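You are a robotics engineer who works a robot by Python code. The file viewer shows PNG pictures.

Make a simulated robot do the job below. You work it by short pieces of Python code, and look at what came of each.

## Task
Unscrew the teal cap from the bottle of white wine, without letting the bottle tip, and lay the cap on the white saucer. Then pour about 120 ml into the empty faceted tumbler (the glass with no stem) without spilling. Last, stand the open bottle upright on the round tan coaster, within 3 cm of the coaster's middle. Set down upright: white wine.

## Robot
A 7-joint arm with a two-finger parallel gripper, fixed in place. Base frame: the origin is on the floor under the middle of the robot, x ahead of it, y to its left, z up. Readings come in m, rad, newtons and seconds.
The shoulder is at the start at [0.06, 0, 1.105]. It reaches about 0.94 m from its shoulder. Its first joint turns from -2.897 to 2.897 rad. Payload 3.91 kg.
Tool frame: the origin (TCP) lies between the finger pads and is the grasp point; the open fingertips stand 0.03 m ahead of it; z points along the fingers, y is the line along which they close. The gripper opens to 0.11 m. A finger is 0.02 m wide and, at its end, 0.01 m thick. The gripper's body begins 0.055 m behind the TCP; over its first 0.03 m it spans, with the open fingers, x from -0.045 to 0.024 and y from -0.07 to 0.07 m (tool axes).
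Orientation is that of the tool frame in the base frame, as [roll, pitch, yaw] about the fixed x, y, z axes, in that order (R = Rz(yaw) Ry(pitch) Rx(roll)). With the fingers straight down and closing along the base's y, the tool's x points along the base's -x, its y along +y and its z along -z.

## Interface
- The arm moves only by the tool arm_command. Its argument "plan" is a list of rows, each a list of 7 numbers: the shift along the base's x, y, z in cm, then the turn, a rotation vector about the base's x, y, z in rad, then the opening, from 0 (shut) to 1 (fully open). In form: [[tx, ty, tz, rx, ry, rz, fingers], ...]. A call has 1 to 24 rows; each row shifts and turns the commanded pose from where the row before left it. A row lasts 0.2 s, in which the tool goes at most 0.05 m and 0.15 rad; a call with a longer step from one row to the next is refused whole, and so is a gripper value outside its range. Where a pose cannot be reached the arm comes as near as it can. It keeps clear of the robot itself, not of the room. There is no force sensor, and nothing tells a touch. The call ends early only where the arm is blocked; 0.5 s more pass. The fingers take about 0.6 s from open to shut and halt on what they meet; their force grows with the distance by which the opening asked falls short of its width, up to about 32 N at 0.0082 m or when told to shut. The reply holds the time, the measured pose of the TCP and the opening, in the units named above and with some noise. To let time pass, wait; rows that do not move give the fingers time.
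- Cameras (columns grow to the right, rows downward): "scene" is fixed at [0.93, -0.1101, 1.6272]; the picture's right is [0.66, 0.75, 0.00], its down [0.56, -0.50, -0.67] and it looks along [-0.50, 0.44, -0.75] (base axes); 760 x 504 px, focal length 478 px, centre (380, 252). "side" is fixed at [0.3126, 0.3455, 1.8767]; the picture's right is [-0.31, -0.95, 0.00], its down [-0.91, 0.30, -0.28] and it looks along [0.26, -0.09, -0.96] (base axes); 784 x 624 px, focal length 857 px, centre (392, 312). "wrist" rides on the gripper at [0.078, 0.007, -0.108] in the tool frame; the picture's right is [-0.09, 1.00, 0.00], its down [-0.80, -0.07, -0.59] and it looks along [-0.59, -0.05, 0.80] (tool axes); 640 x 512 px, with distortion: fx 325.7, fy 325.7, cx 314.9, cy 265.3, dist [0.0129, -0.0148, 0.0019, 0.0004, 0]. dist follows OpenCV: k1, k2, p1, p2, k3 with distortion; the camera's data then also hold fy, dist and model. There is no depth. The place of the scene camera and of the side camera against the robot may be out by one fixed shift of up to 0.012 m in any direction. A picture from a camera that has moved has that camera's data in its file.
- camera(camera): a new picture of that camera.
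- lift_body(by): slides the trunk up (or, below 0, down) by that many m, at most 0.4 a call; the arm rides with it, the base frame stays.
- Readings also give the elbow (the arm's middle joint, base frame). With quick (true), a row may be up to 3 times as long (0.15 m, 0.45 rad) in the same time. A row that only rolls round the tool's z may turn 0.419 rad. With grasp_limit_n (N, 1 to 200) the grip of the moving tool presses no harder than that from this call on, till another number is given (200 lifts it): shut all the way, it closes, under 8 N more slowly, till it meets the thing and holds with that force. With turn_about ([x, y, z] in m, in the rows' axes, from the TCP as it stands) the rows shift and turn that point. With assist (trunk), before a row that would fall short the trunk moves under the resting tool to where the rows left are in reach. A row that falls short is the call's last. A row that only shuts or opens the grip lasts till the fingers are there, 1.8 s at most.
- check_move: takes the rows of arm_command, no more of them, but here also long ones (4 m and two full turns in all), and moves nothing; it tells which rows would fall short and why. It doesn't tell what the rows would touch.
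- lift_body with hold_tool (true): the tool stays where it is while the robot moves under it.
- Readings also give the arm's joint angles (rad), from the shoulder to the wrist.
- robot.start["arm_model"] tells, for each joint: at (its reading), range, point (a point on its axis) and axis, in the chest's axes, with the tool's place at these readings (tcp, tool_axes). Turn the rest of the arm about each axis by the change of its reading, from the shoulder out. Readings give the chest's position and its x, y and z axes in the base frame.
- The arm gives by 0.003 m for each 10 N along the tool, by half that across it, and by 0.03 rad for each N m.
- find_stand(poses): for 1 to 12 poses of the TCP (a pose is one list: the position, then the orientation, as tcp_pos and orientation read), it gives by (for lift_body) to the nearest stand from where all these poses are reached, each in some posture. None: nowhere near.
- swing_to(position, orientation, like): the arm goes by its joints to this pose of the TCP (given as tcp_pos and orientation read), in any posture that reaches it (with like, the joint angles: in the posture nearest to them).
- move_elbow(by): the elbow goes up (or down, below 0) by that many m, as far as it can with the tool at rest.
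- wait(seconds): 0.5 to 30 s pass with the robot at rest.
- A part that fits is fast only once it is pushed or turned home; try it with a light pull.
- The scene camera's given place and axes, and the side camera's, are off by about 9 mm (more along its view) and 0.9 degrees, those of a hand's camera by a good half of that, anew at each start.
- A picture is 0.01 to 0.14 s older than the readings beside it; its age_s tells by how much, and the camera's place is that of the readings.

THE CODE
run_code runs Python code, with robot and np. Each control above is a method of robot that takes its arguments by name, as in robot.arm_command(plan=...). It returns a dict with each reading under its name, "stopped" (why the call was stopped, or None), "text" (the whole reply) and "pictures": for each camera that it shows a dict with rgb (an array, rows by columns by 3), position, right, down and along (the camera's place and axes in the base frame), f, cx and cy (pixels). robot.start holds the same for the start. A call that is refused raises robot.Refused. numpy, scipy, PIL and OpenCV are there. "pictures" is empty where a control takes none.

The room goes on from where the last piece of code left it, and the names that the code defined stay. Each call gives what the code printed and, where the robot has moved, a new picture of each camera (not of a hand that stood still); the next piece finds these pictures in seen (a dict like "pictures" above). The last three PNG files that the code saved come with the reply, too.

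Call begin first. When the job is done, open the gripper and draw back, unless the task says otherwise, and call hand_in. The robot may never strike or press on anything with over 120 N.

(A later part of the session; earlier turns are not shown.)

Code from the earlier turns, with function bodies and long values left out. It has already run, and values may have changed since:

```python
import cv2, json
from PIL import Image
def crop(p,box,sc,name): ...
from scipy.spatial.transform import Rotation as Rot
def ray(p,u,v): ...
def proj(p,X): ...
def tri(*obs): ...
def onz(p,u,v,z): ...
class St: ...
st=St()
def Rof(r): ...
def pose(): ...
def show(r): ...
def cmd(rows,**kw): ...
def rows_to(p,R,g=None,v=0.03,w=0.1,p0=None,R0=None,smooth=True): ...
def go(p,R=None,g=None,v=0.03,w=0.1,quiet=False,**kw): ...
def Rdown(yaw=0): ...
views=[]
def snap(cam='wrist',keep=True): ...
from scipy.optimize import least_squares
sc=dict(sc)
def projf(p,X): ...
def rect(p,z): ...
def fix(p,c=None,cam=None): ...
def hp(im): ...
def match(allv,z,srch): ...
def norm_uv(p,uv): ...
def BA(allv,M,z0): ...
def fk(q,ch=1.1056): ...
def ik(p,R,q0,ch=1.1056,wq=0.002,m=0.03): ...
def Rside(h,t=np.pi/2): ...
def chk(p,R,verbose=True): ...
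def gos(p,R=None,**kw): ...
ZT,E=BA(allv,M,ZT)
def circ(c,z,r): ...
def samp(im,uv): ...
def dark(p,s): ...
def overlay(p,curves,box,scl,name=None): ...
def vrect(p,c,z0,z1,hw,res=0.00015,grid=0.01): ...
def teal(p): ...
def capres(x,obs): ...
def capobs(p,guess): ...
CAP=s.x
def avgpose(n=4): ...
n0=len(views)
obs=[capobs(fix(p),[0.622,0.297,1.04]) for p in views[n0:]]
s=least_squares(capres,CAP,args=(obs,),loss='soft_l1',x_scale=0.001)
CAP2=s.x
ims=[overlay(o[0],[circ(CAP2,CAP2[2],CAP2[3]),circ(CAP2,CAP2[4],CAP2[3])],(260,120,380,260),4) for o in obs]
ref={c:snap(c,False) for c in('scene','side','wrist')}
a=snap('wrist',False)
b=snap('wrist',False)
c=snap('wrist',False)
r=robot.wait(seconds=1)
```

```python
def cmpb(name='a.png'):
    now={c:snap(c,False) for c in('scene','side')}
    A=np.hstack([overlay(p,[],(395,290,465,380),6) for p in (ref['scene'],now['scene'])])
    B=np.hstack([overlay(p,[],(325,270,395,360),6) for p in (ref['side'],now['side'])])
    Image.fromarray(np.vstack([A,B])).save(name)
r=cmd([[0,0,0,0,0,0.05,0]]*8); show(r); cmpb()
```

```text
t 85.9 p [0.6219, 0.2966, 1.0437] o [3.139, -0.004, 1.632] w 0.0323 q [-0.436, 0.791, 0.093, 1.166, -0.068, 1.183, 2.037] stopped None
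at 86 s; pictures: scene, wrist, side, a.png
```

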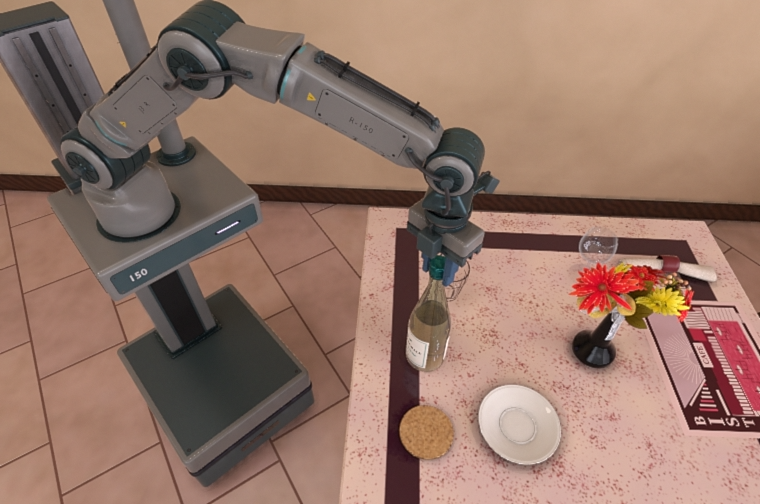

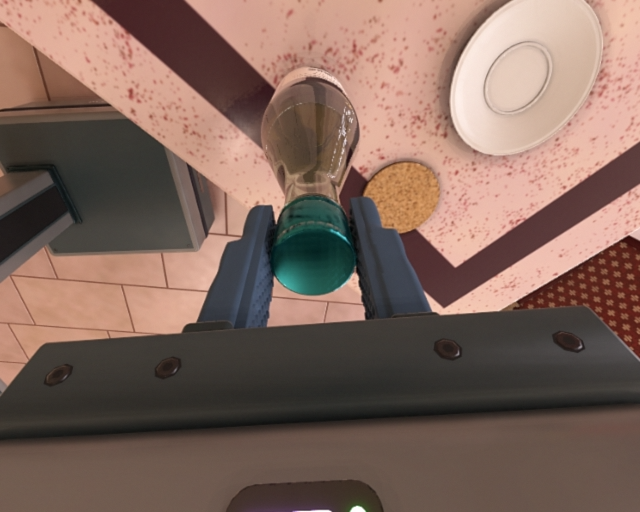

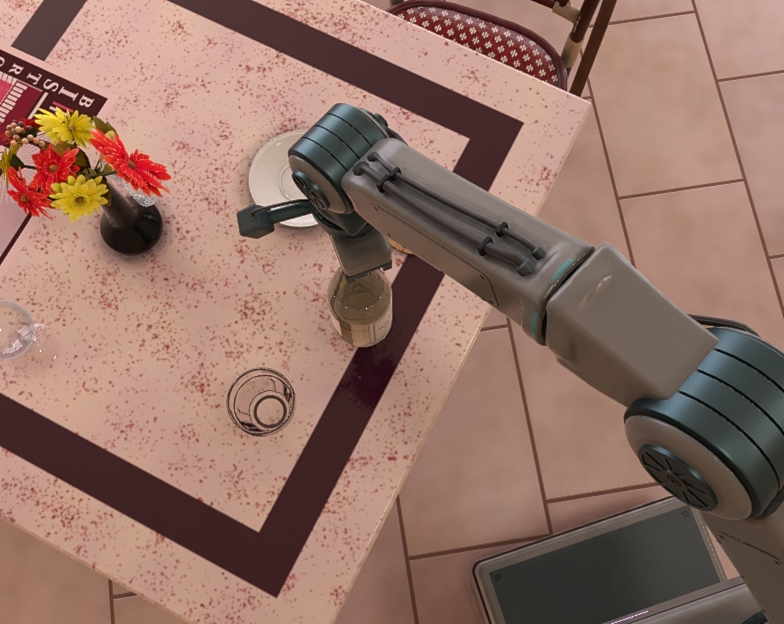

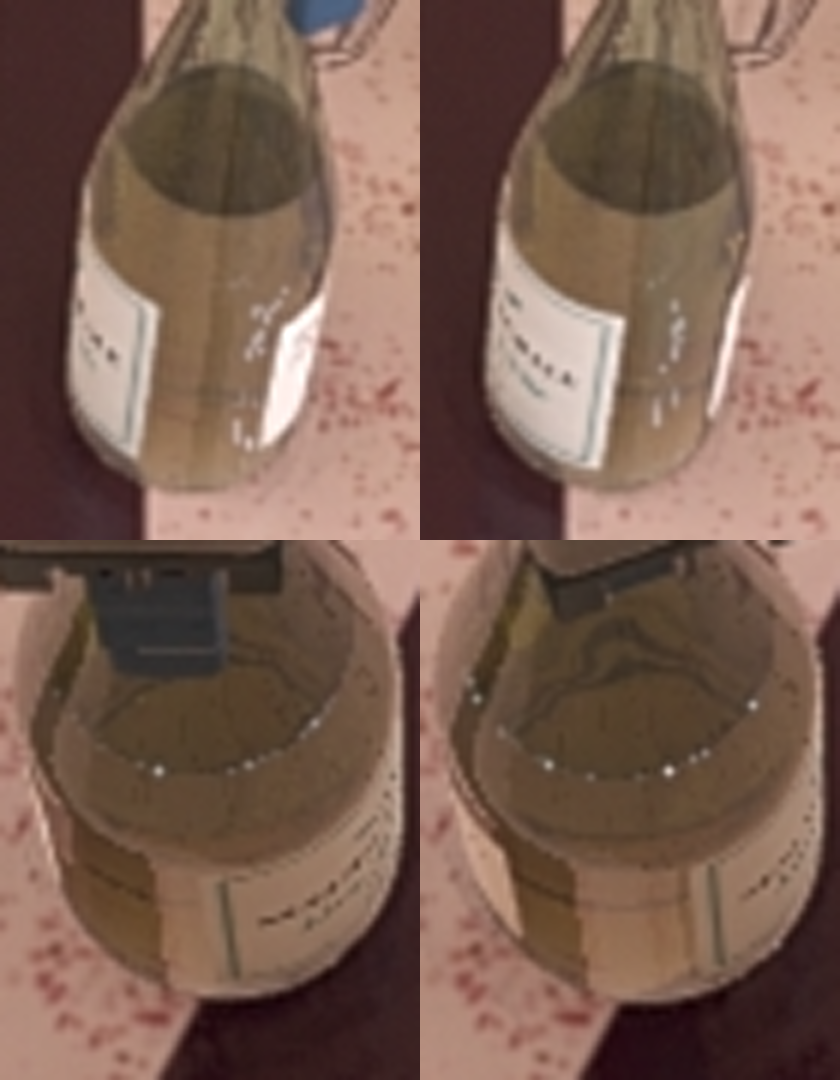

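```python
ref={c:snap(c,False) for c in('scene','side','wrist')}
r=cmd([[0,0,-0.125,0,0,0,0]]*4+[[0]*7]); show(r)
for k in range(3):
    r=cmd([[0,0,0,0,0,0.05,0]]*2); show(r)
cmpb()
```

```text
t 86.9 p [0.6219, 0.2965, 1.0437] o [3.141, -0.006, 1.634] w 0.0323 q [-0.435, 0.794, 0.093, 1.161, -0.066, 1.187, 2.032] stopped None
t 87.8 p [0.6209, 0.2972, 1.0447] o [3.137, -0.006, 1.733] w 0.0323 q [-0.424, 0.794, 0.112, 1.161, -0.082, 1.185, 1.941] stopped None
t 88.8 p [0.6222, 0.2987, 1.0456] o [3.133, -0.004, 1.836] w 0.0323 q [-0.414, 0.792, 0.133, 1.168, -0.098, 1.178, 1.848] stopped None
t 89.7 p [0.6227, 0.2982, 1.0455] o [3.133, -0.006, 1.93] w 0.0323 q [-0.401, 0.796, 0.152, 1.164, -0.11, 1.182, 1.761] stopped None
at 90 s; pictures: scene, wrist, side, a.png
```

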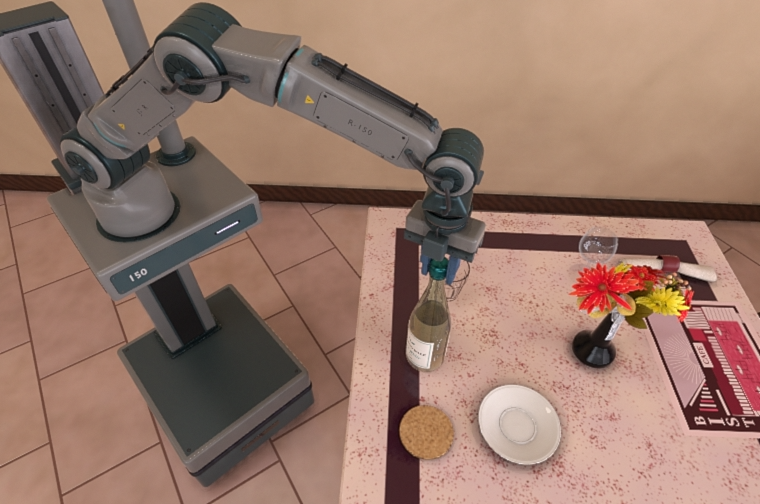

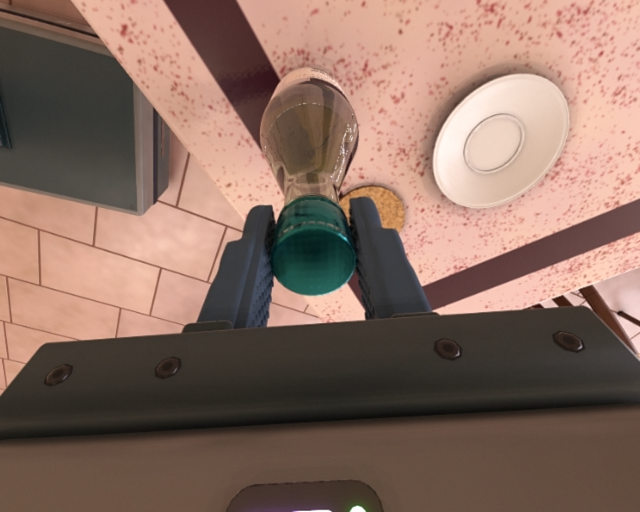

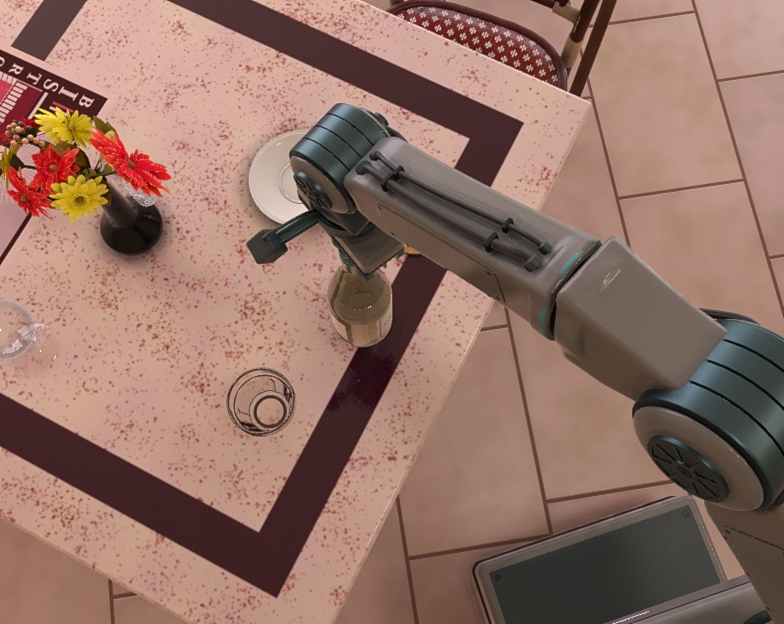

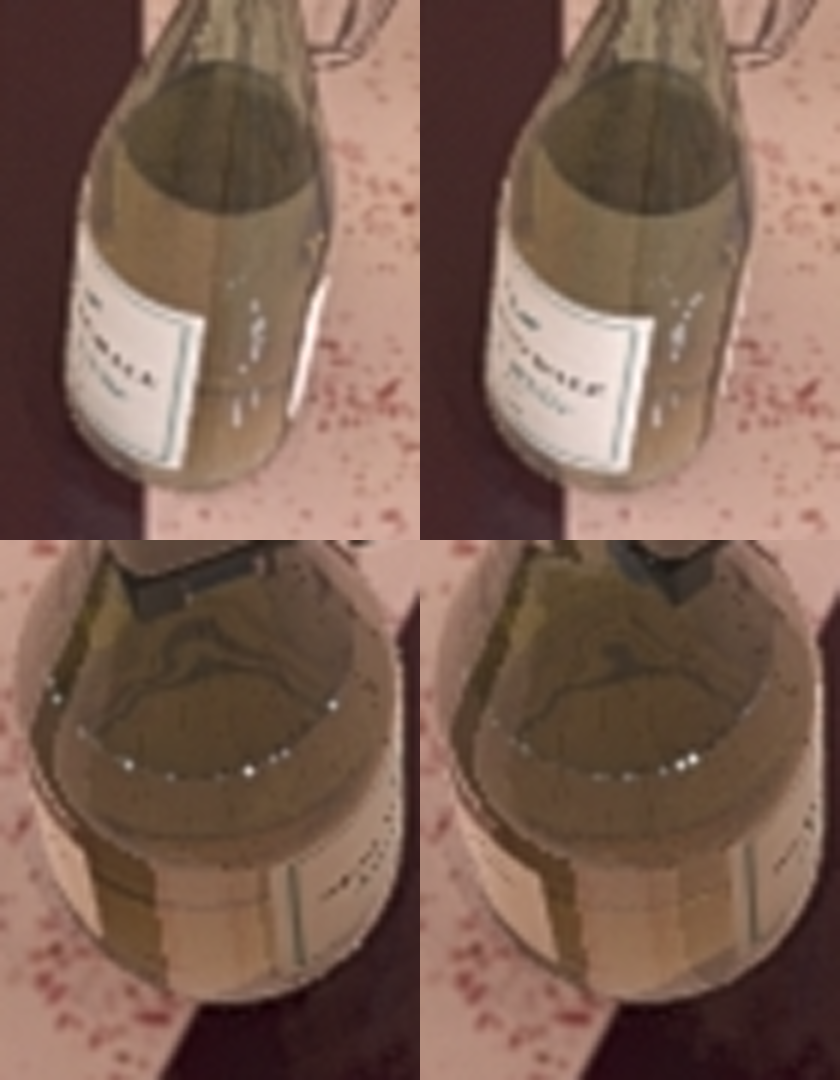

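```python
BC=np.array([0.6222,0.2967])
def unwrap(p,c=BC,r=0.040,a0=-2.0,a1=0.4,z0=0.01,z1=0.11):
    p=fix(p); a,z=np.meshgrid(np.arange(a0,a1,0.0025),np.arange(z1,z0,-0.0005))
    uv=projf(p,np.stack([c[0]+r*np.cos(a.ravel()),c[1]+r*np.sin(a.ravel()),ZT+z.ravel()],1)).reshape(*a.shape,2).astype(np.float32)
    im=cv2.remap(p['rgb'],uv[...,0],uv[...,1],cv2.INTER_CUBIC)
    for k in np.arange(a0,a1,0.1):
        x=int(round((k-a0)/0.0025)); cv2.line(im,(x,0),(x,10),(0,0,255),1); cv2.putText(im,'%.1f'%k,(x-14,22),0,0.35,(0,0,255),1)
    return im
hist=[sc,ref['scene'],snap('scene',False)]
Image.fromarray(np.vstack([unwrap(p) for p in hist])).save('a.png')
print(st.last['text'])
```

```text
clock: 89.7
tcp_pos: [0.6227, 0.2982, 1.0455]
orientation: [3.133, -0.006, 1.93]
width: 0.0323
joint angles: [-0.401, 0.796, 0.152, 1.164, -0.11, 1.182, 1.761]
elbow: [0.3292, 0.1236, 1.3442]
joints allow a turn about the tool's z of: [1.571, -5.236]
trunk travel left (down, up): [-0.55, 0.06]
chest position: [-0.0017, -0.0012, 1.1039]
chest axes: [[1.0, -0.0001, 0.0017], [0.0001, 1.0, 0.0006], [-0.0017, -0.0006, 1.0]]
at 90 s; pictures: a.png
```

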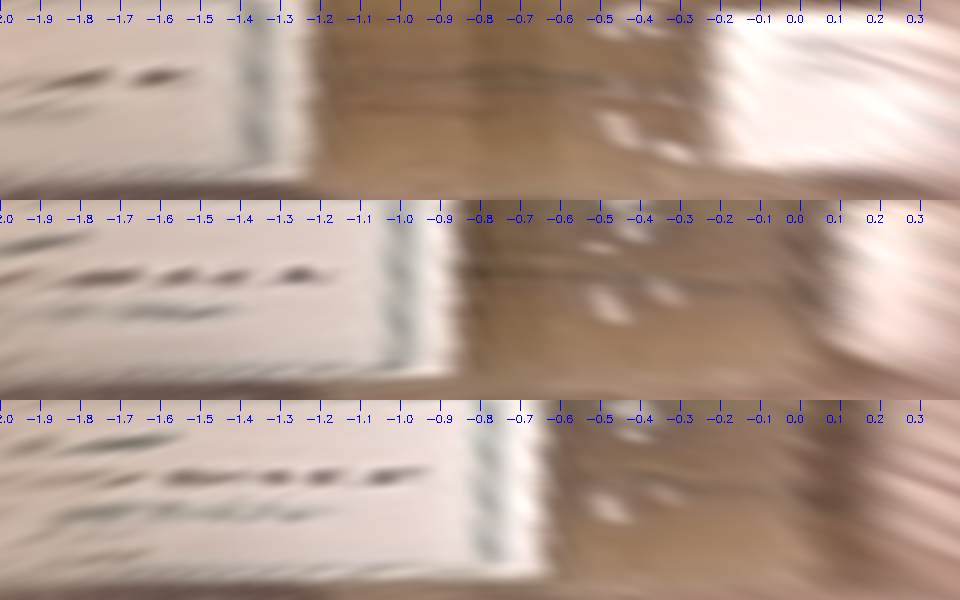

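```python
hist=[hist[-1]]; ws=[snap('wrist',False)]
for k in range(3):
    r=cmd([[0,0,0,0,0,0.05,0]]*3); show(r); hist.append(snap('scene',False)); ws.append(snap('wrist',False))
Image.fromarray(np.vstack([unwrap(p) for p in hist])).save('a.png')
Image.fromarray(np.hstack([overlay(p,[],(255,50,375,320),3) for p in ws])).save('b.png')
```

```text
t 90.6 p [0.622, 0.2966, 1.0443] o [3.133, -0.007, 2.084] w 0.0323 q [-0.384, 0.798, 0.183, 1.164, -0.133, 1.185, 1.62] stopped None
t 91.4 p [0.622, 0.2966, 1.0444] o [3.134, -0.005, 2.234] w 0.0323 q [-0.368, 0.801, 0.213, 1.162, -0.157, 1.187, 1.487] stopped None
t 92.5 p [0.622, 0.2967, 1.0445] o [3.132, -0.003, 2.389] w 0.0323 q [-0.353, 0.803, 0.244, 1.162, -0.182, 1.19, 1.342] stopped None
at 92 s; pictures: scene, wrist, side, a.png, b.png
```

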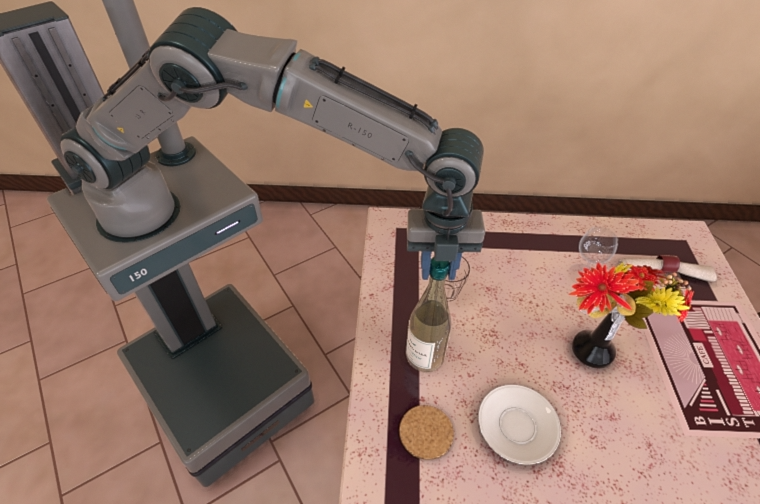

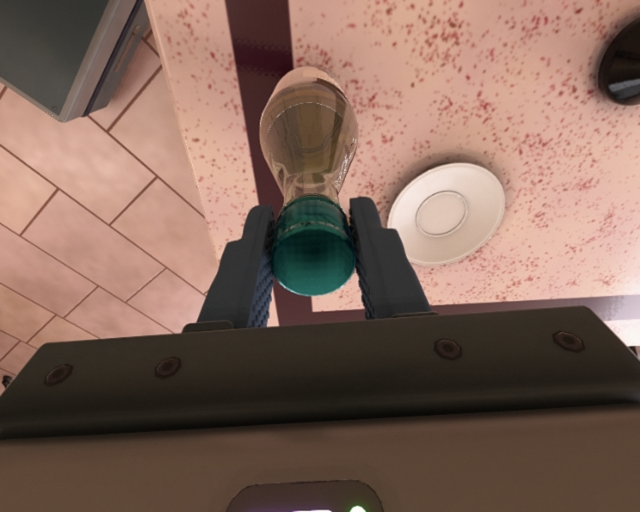

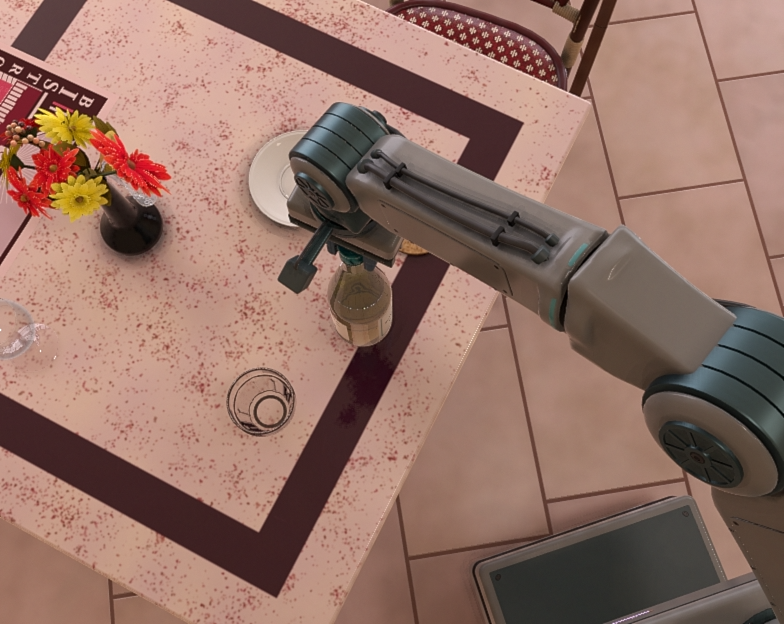

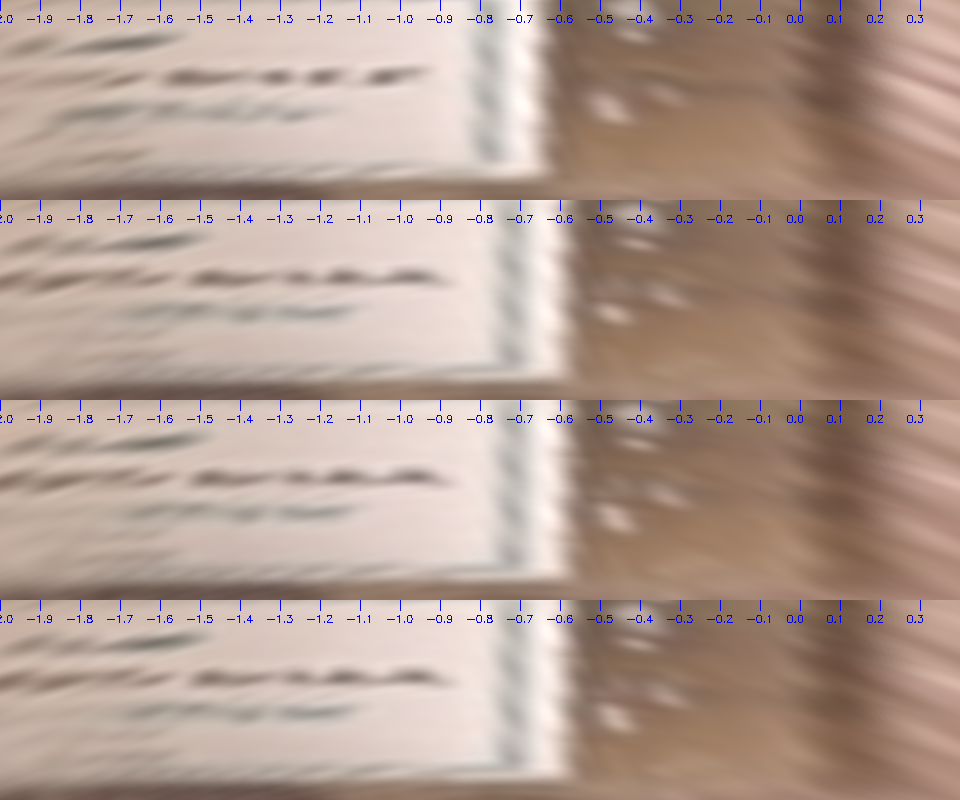

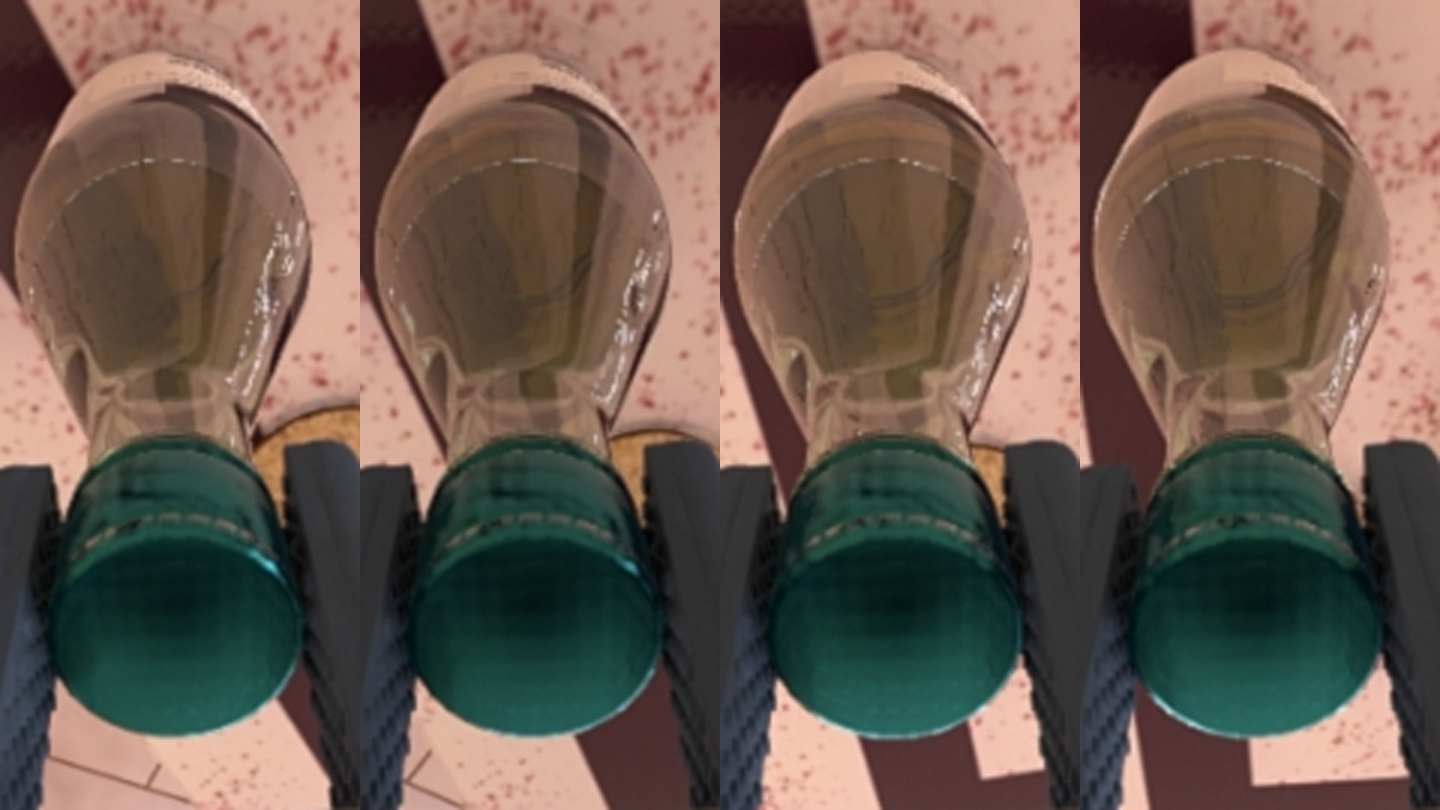

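```python
hist=[hist[-1]]; ws=[ws[-1]]
r=cmd([[0,0,0.15,0,0,0.05,0]]*4); show(r)
for k in range(3):
    r=cmd([[0,0,0.008,0,0,0.1,0]]*8); show(r); hist.append(snap('scene',False)); ws.append(snap('wrist',False))
Image.fromarray(np.vstack([unwrap(p) for p in hist])).save('a.png')
Image.fromarray(np.hstack([overlay(p,[],(255,50,375,320),3) for p in ws])).save('b.png')
print(r['text'])
```

```text
t 93.7 p [0.6222, 0.2968, 1.0447] o [3.131, -0.003, 2.59] w 0.0324 q [-0.332, 0.806, 0.283, 1.162, -0.211, 1.196, 1.159] stopped None
t 95.7 p [0.6214, 0.2985, 1.0466] o [3.134, 0.003, -2.894] w 0.0324 q [-0.237, 0.831, 0.468, 1.171, -0.356, 1.211, 0.443] stopped None
t 97.8 p [0.6212, 0.297, 1.0456] o [3.135, 0.004, -2.093] w 0.0323 q [-0.157, 0.874, 0.641, 1.155, -0.496, 1.262, -0.283] stopped None
t 99.8 p [0.6211, 0.2972, 1.0461] o [3.136, 0.002, -1.29] w 0.0323 q [-0.099, 0.916, 0.778, 1.152, -0.611, 1.304, -1.026] stopped None
clock: 99.8
tcp_pos: [0.6211, 0.2972, 1.0461]
orientation: [3.136, 0.002, -1.29]
width: 0.0323
joint angles: [-0.099, 0.916, 0.778, 1.152, -0.611, 1.304, -1.026]
elbow: [0.3753, 0.0584, 1.3182]
joints allow a turn about the tool's z of: [4.712, -2.094]
trunk travel left (down, up): [-0.55, 0.06]
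chest position: [-0.0007, 0.0003, 1.105]
chest axes: [[1.0, -0.0001, 0.0006], [0.0001, 1.0, 0.0002], [-0.0006, -0.0002, 1.0]]
at 100 s; pictures: scene, wrist, side, a.png, b.png
```

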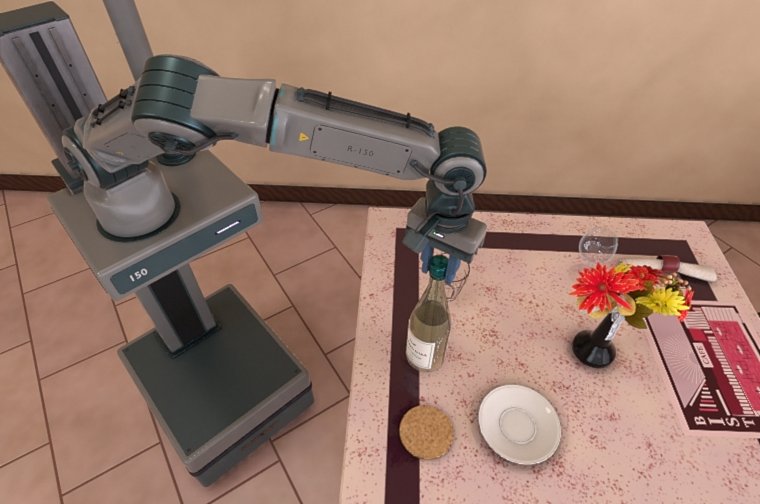

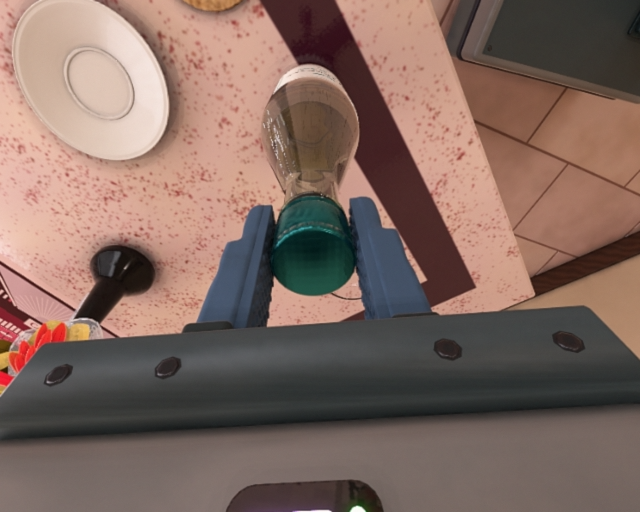

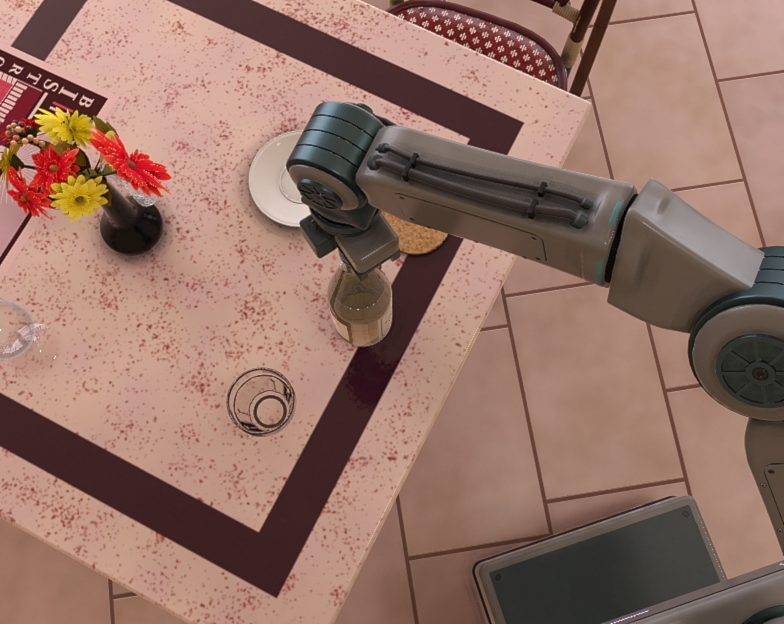

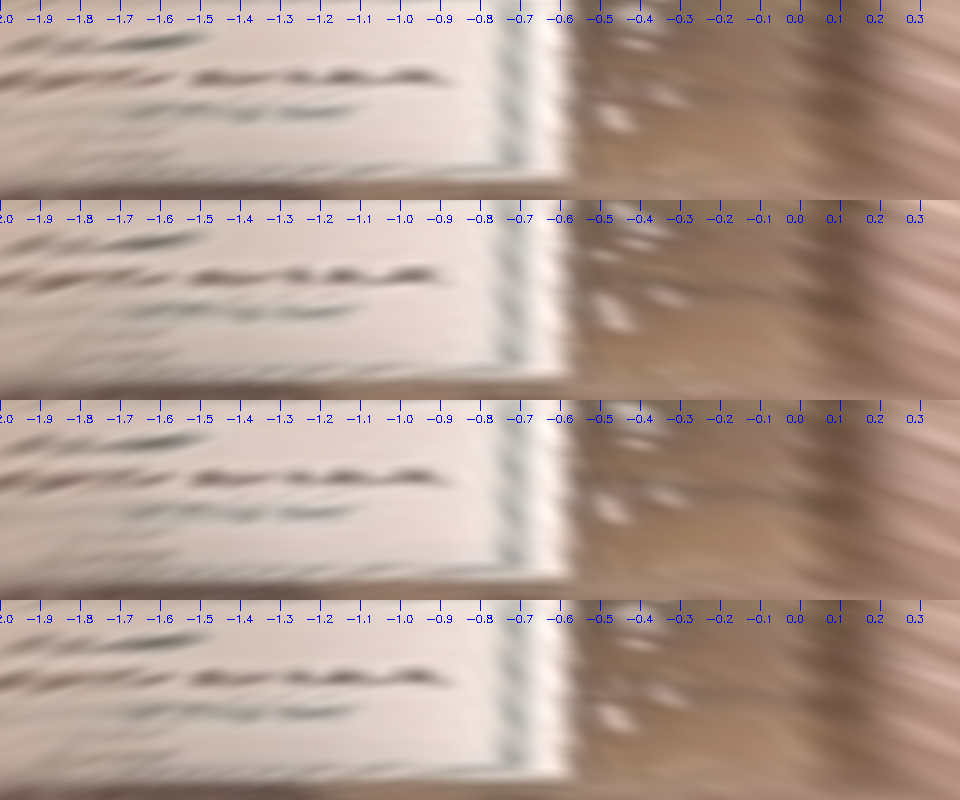

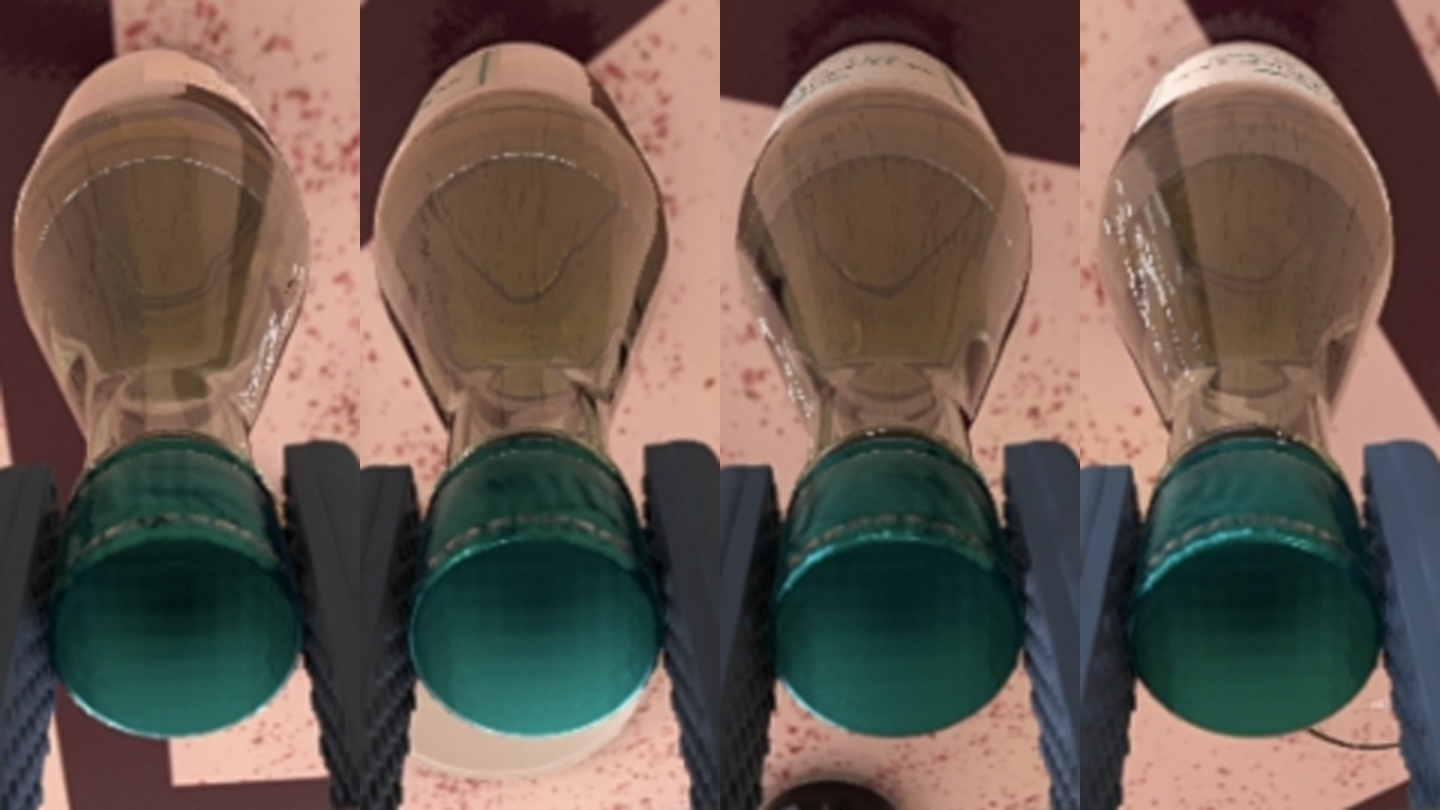

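```python
hist=[hist[-1]]; ws=[ws[-1]]
for k in range(2):
    r=cmd([[0,0,0.025,0,0,0.1,0]]*9); show(r); hist.append(snap('scene',False)); ws.append(snap('wrist',False))
r=cmd([[0,0,0.1,0,0,0,0]]*4); show(r); hist.append(snap('scene',False)); ws.append(snap('wrist',False)); print(r['text'])
Image.fromarray(np.vstack([unwrap(p) for p in hist])).save('a.png')
Image.fromarray(np.hstack([overlay(p,[],(255,50,375,320),3) for p in ws])).save('b.png')
```

```text
t 101.9 p [0.6204, 0.2989, 1.0469] o [3.138, 0.001, -0.394] w 0.0323 q [-0.038, 0.972, 0.939, 1.154, -0.75, 1.354, -1.854] stopped None
t 104.2 p [0.6201, 0.299, 1.0474] o [3.137, 0.001, 0.511] w 0.0323 q [0.01, 1.035, 1.086, 1.159, -0.883, 1.412, -2.698] stopped None
t 105.2 p [0.6215, 0.2971, 1.0483] o [3.137, 0.001, 0.511] w 0.0323 q [0.01, 1.031, 1.086, 1.161, -0.881, 1.412, -2.698] stopped None
clock: 105.2
tcp_pos: [0.6215, 0.2971, 1.0483]
orientation: [3.137, 0.001, 0.511]
width: 0.0323
joint angles: [0.01, 1.031, 1.086, 1.161, -0.881, 1.412, -2.698]
elbow: [0.3964, 0.0312, 1.2871]
joints allow a turn about the tool's z of: [6.283, -0.349]
trunk travel left (down, up): [-0.55, 0.06]
chest position: [-0.0001, 0.0001, 1.1065]
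chest axes: [[1.0, -0.0001, -0.0001], [0.0001, 1.0, -0.0002], [0.0001, 0.0002, 1.0]]
at 105 s; pictures: scene, wrist, side, a.png, b.png
```

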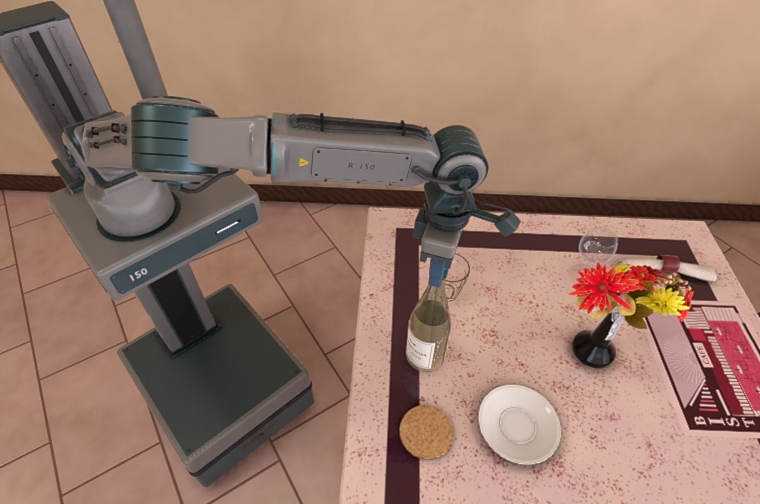

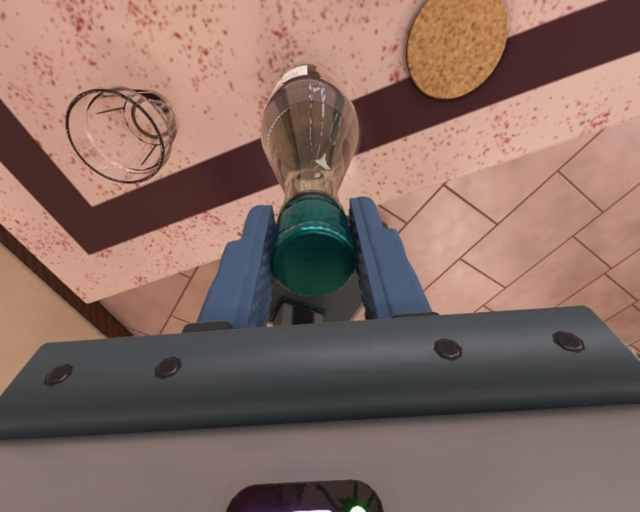

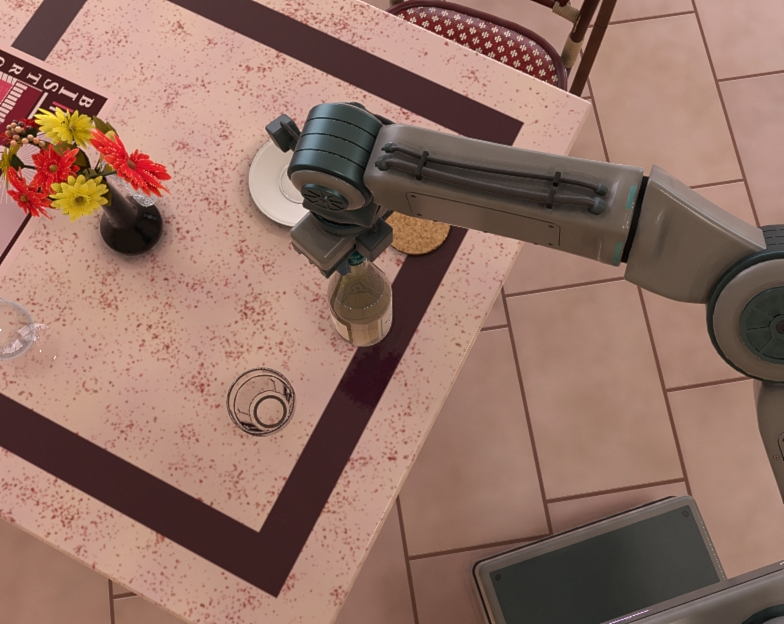

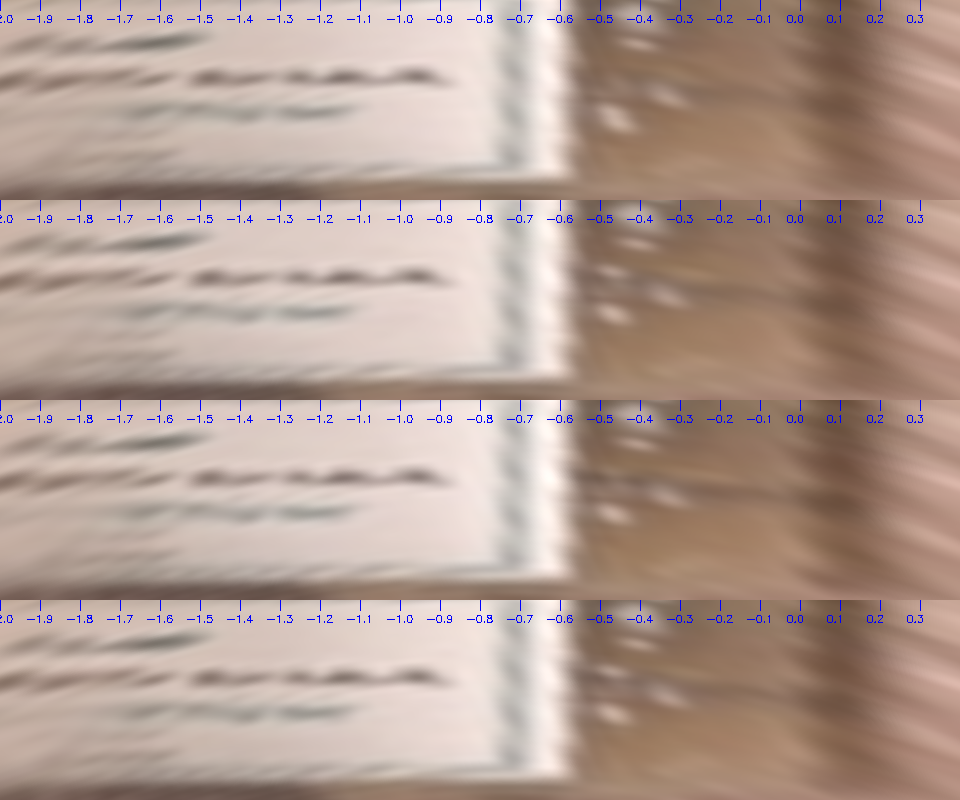

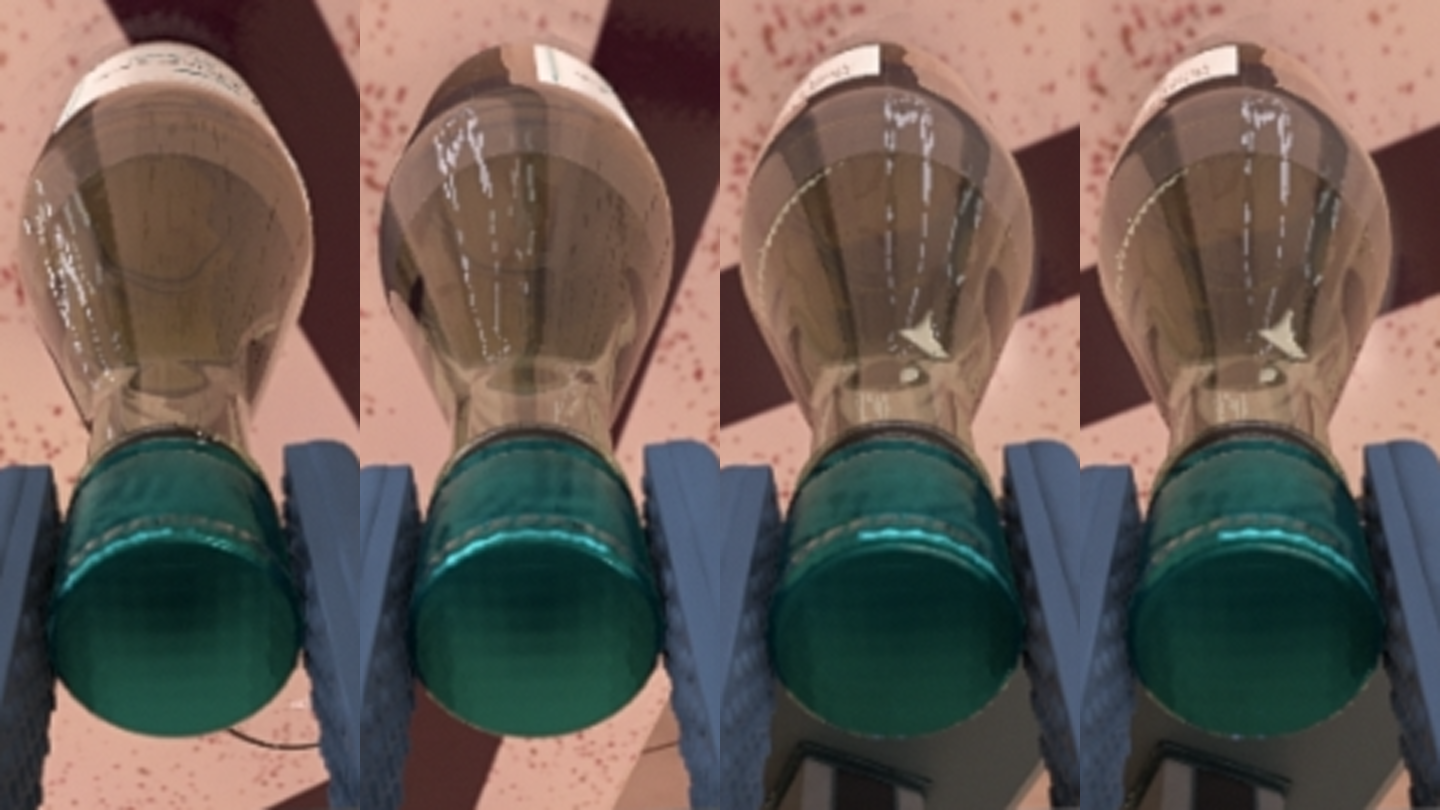

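```python
r=cmd([[0,0,-0.15,0,0,0,0],[0]*7]); show(r)
r=cmd([[0]*6+[0.25],[0]*6+[0.3],[0]*6+[0.4],[0]*6+[0.55],[0]*6+[0.55]]); show(r); st.g=0.55
r=cmd([[0,0,0.7/23,0,0,-5.7/23,0.55]]*23+[[0]*6+[0.55]]) if False else None
r=cmd([[0,0,0.7,0,0,0,0.55]]+[[0,0,0,0,0,-5.7/22,0.55]]*22+[[0]*6+[0.55]]); show(r)
w=snap('wrist',False); wf=fix(w)
s=least_squares(capres,[0.622,0.297,1.052,0.0155,1.024],args=([capobs(wf,[0.622,0.297,1.04])],),loss='soft_l1',x_scale=0.001); print(s.x)
overlay(wf,[circ(BC,1.053,0.0158),circ(BC,1.024,0.0158)],(200,150,430,320),5,'a.png');
```

```text
t 105.7 p [0.6216, 0.2972, 1.0479] o [3.137, 0.001, 0.511] w 0.0323 q [0.01, 1.033, 1.084, 1.161, -0.883, 1.41, -2.698] stopped None
t 107.1 p [0.6219, 0.297, 1.0466] o [3.137, 0.003, 0.511] w 0.0605 q [0.009, 1.033, 1.084, 1.157, -0.883, 1.412, -2.698] stopped None
t 112.4 p [0.6217, 0.2966, 1.0546] o [3.137, 0.002, 1.09] w 0.0605 q [-0.497, 0.782, -0.021, 1.15, 0.01, 1.21, 2.529] stopped None
Traceback (most recent call last):
  File "code22", line 7, in <module>
    s=least_squares(capres,[0.622,0.297,1.052,0.0155,1.024],args=([capobs(wf,[0.622,0.297,1.04])],),loss='soft_l1',x_scale=0.001); print(s.x)
  File "code10", line 42, in capres
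    uv=projf(p,np.r_[circ(x,x[2],x[3]),circ(x,x[4],x[3])]); eq=ConvexHull(uv).equations
                                                               ~~~~~~~~~~^^^^
scipy.spatial._qhull.QhullError: QH6013 qhull input error: input is less than 2-dimensional since all points have the same x coordinate 3.26e+05

While executing:  | qhull i Qt
Options selected for Qhull 2020.2.r 2020/08/31:
  run-id 822414229  incidence  Qtriangulate  _pre-merge  _zero-centrum
  _max-width 98  Error-roundoff 2.2e-10  _one-merge 1.1e-09
  _near-inside 5.5e-09  Visible-distance 4.4e-10  U-max-coplanar 4.4e-10
  Width-outside 8.7e-10  _wide-facet 2.6e-09  _maxoutside 1.3e-09
at 112 s; pictures: scene, wrist, side
```

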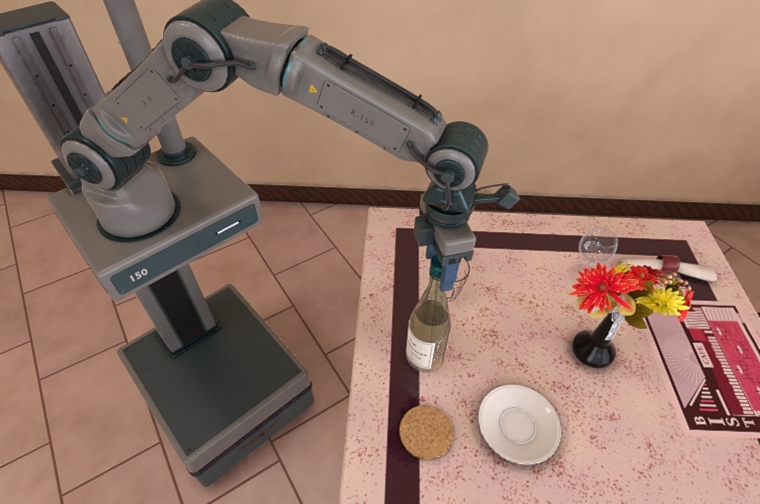

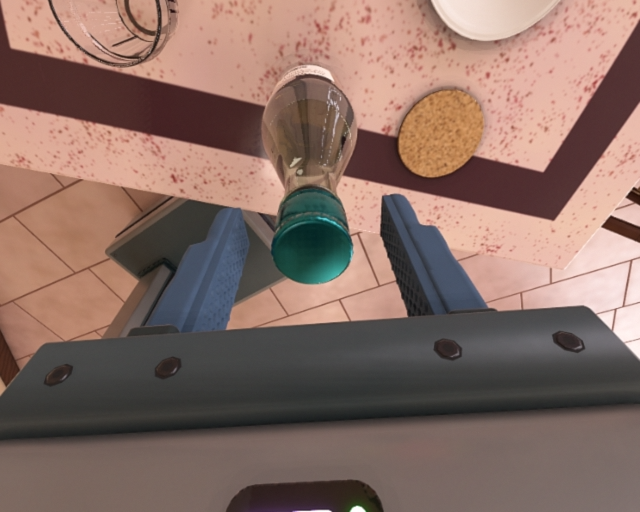

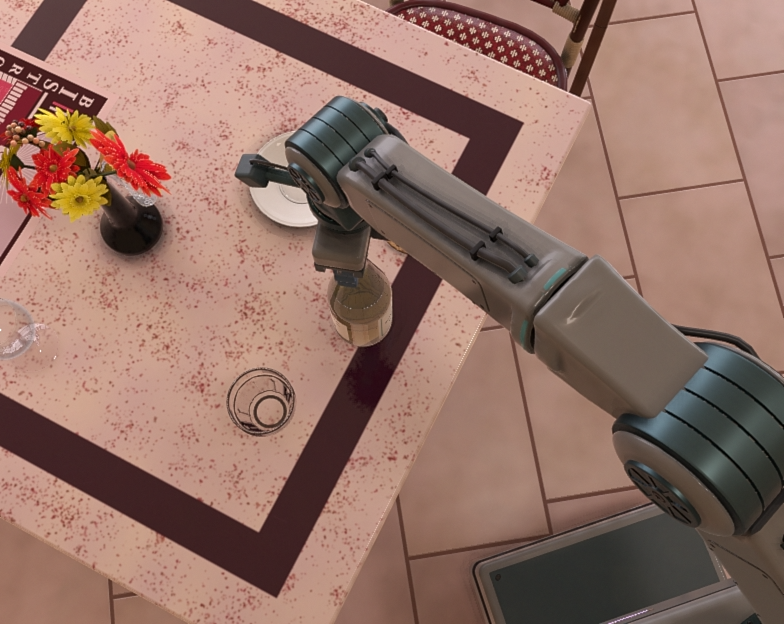

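```python
p,Rn=pose()
tips=[p+Rn.apply([[x,y,0.03] for x in np.linspace(-0.01,0.01,5)]) for y in(-0.03025,0.03025)]
overlay(wf,[circ(BC,1.053,0.0158),circ(BC,1.024,0.0158)]+tips,(200,150,430,320),5,'a.png');
print((Rdown(1.09-np.pi)*Rn.inv()).as_rotvec())
```

```text
[ 0.0039  0.0031 -0.    ]
at 112 s; pictures: a.png
```

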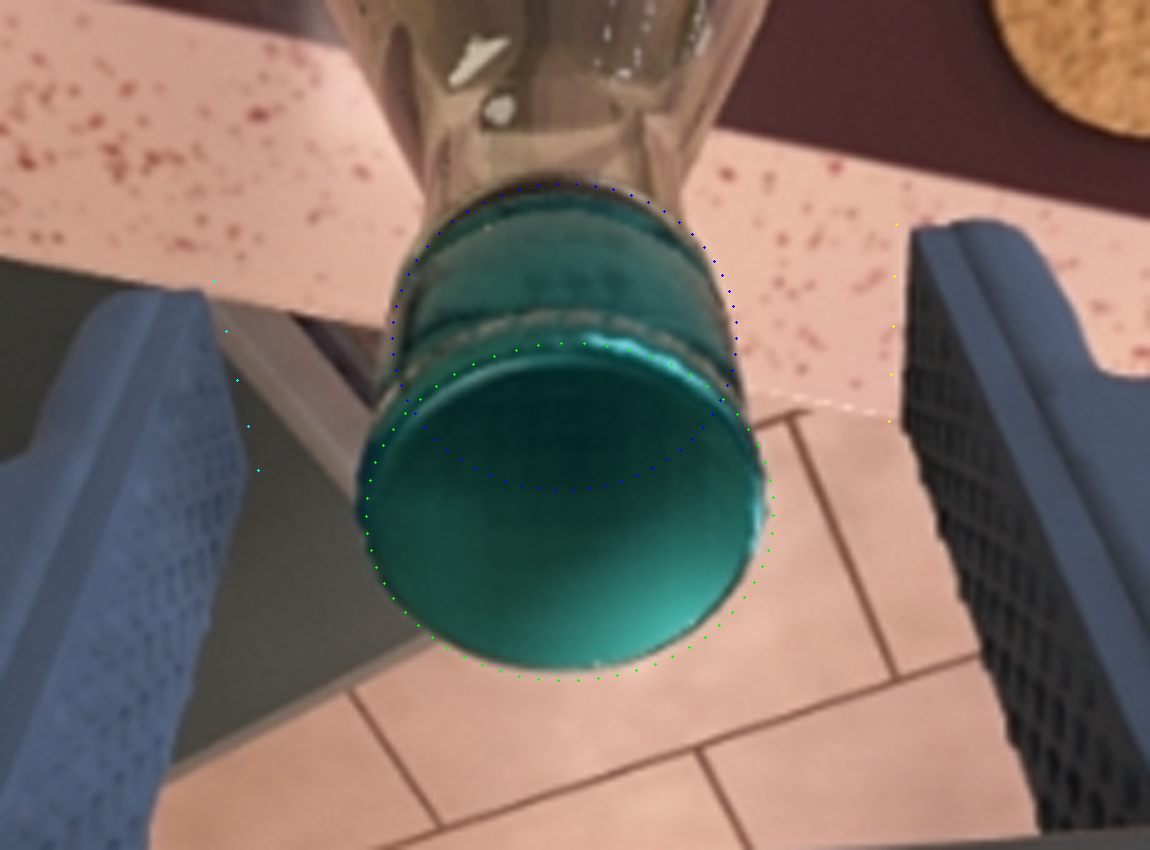

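```python
r=cmd([[0,0,0.3,0.003,0.002,0,0.4],[0]*6+[0.33],[0]*6+[0.28],[0]*6+[0.22],[0]*7,[0]*7]); show(r); st.g=0
hist=[snap('scene',False)]; ws=[snap('wrist',False)]
for k in range(3):
    r=cmd([[0,0,0.006,0,0,0.1,0]]*12); show(r); print(r['chest position']); hist.append(snap('scene',False)); ws.append(snap('wrist',False))
Image.fromarray(np.vstack([unwrap(p) for p in hist])).save('a.png')
Image.fromarray(np.hstack([overlay(p,[],(255,50,375,320),3) for p in ws])).save('b.png')
```

```text
t 114.2 p [0.6214, 0.2971, 1.0585] o [3.139, 0.001, 1.09] w 0.032 q [-0.497, 0.778, -0.019, 1.147, 0.012, 1.216, 2.529] stopped None
t 117.0 p [0.6218, 0.2972, 1.059] o [-3.137, -0.001, 2.299] w 0.032 q [-0.358, 0.792, 0.243, 1.14, -0.182, 1.232, 1.435] stopped None
[0.001, 0.001, 1.1055]
t 119.7 p [0.6219, 0.2973, 1.0606] o [-3.139, 0.001, -2.792] w 0.032 q [-0.225, 0.826, 0.503, 1.147, -0.386, 1.258, 0.358] stopped None
[0.0009, 0.0011, 1.1054]
t 122.8 p [0.622, 0.2974, 1.061] o [-3.141, -0.005, -1.588] w 0.032 q [-0.129, 0.88, 0.717, 1.136, -0.555, 1.312, -0.759] stopped None
[0.0008, 0.0009, 1.1054]
at 123 s; pictures: scene, wrist, side, a.png, b.png
```

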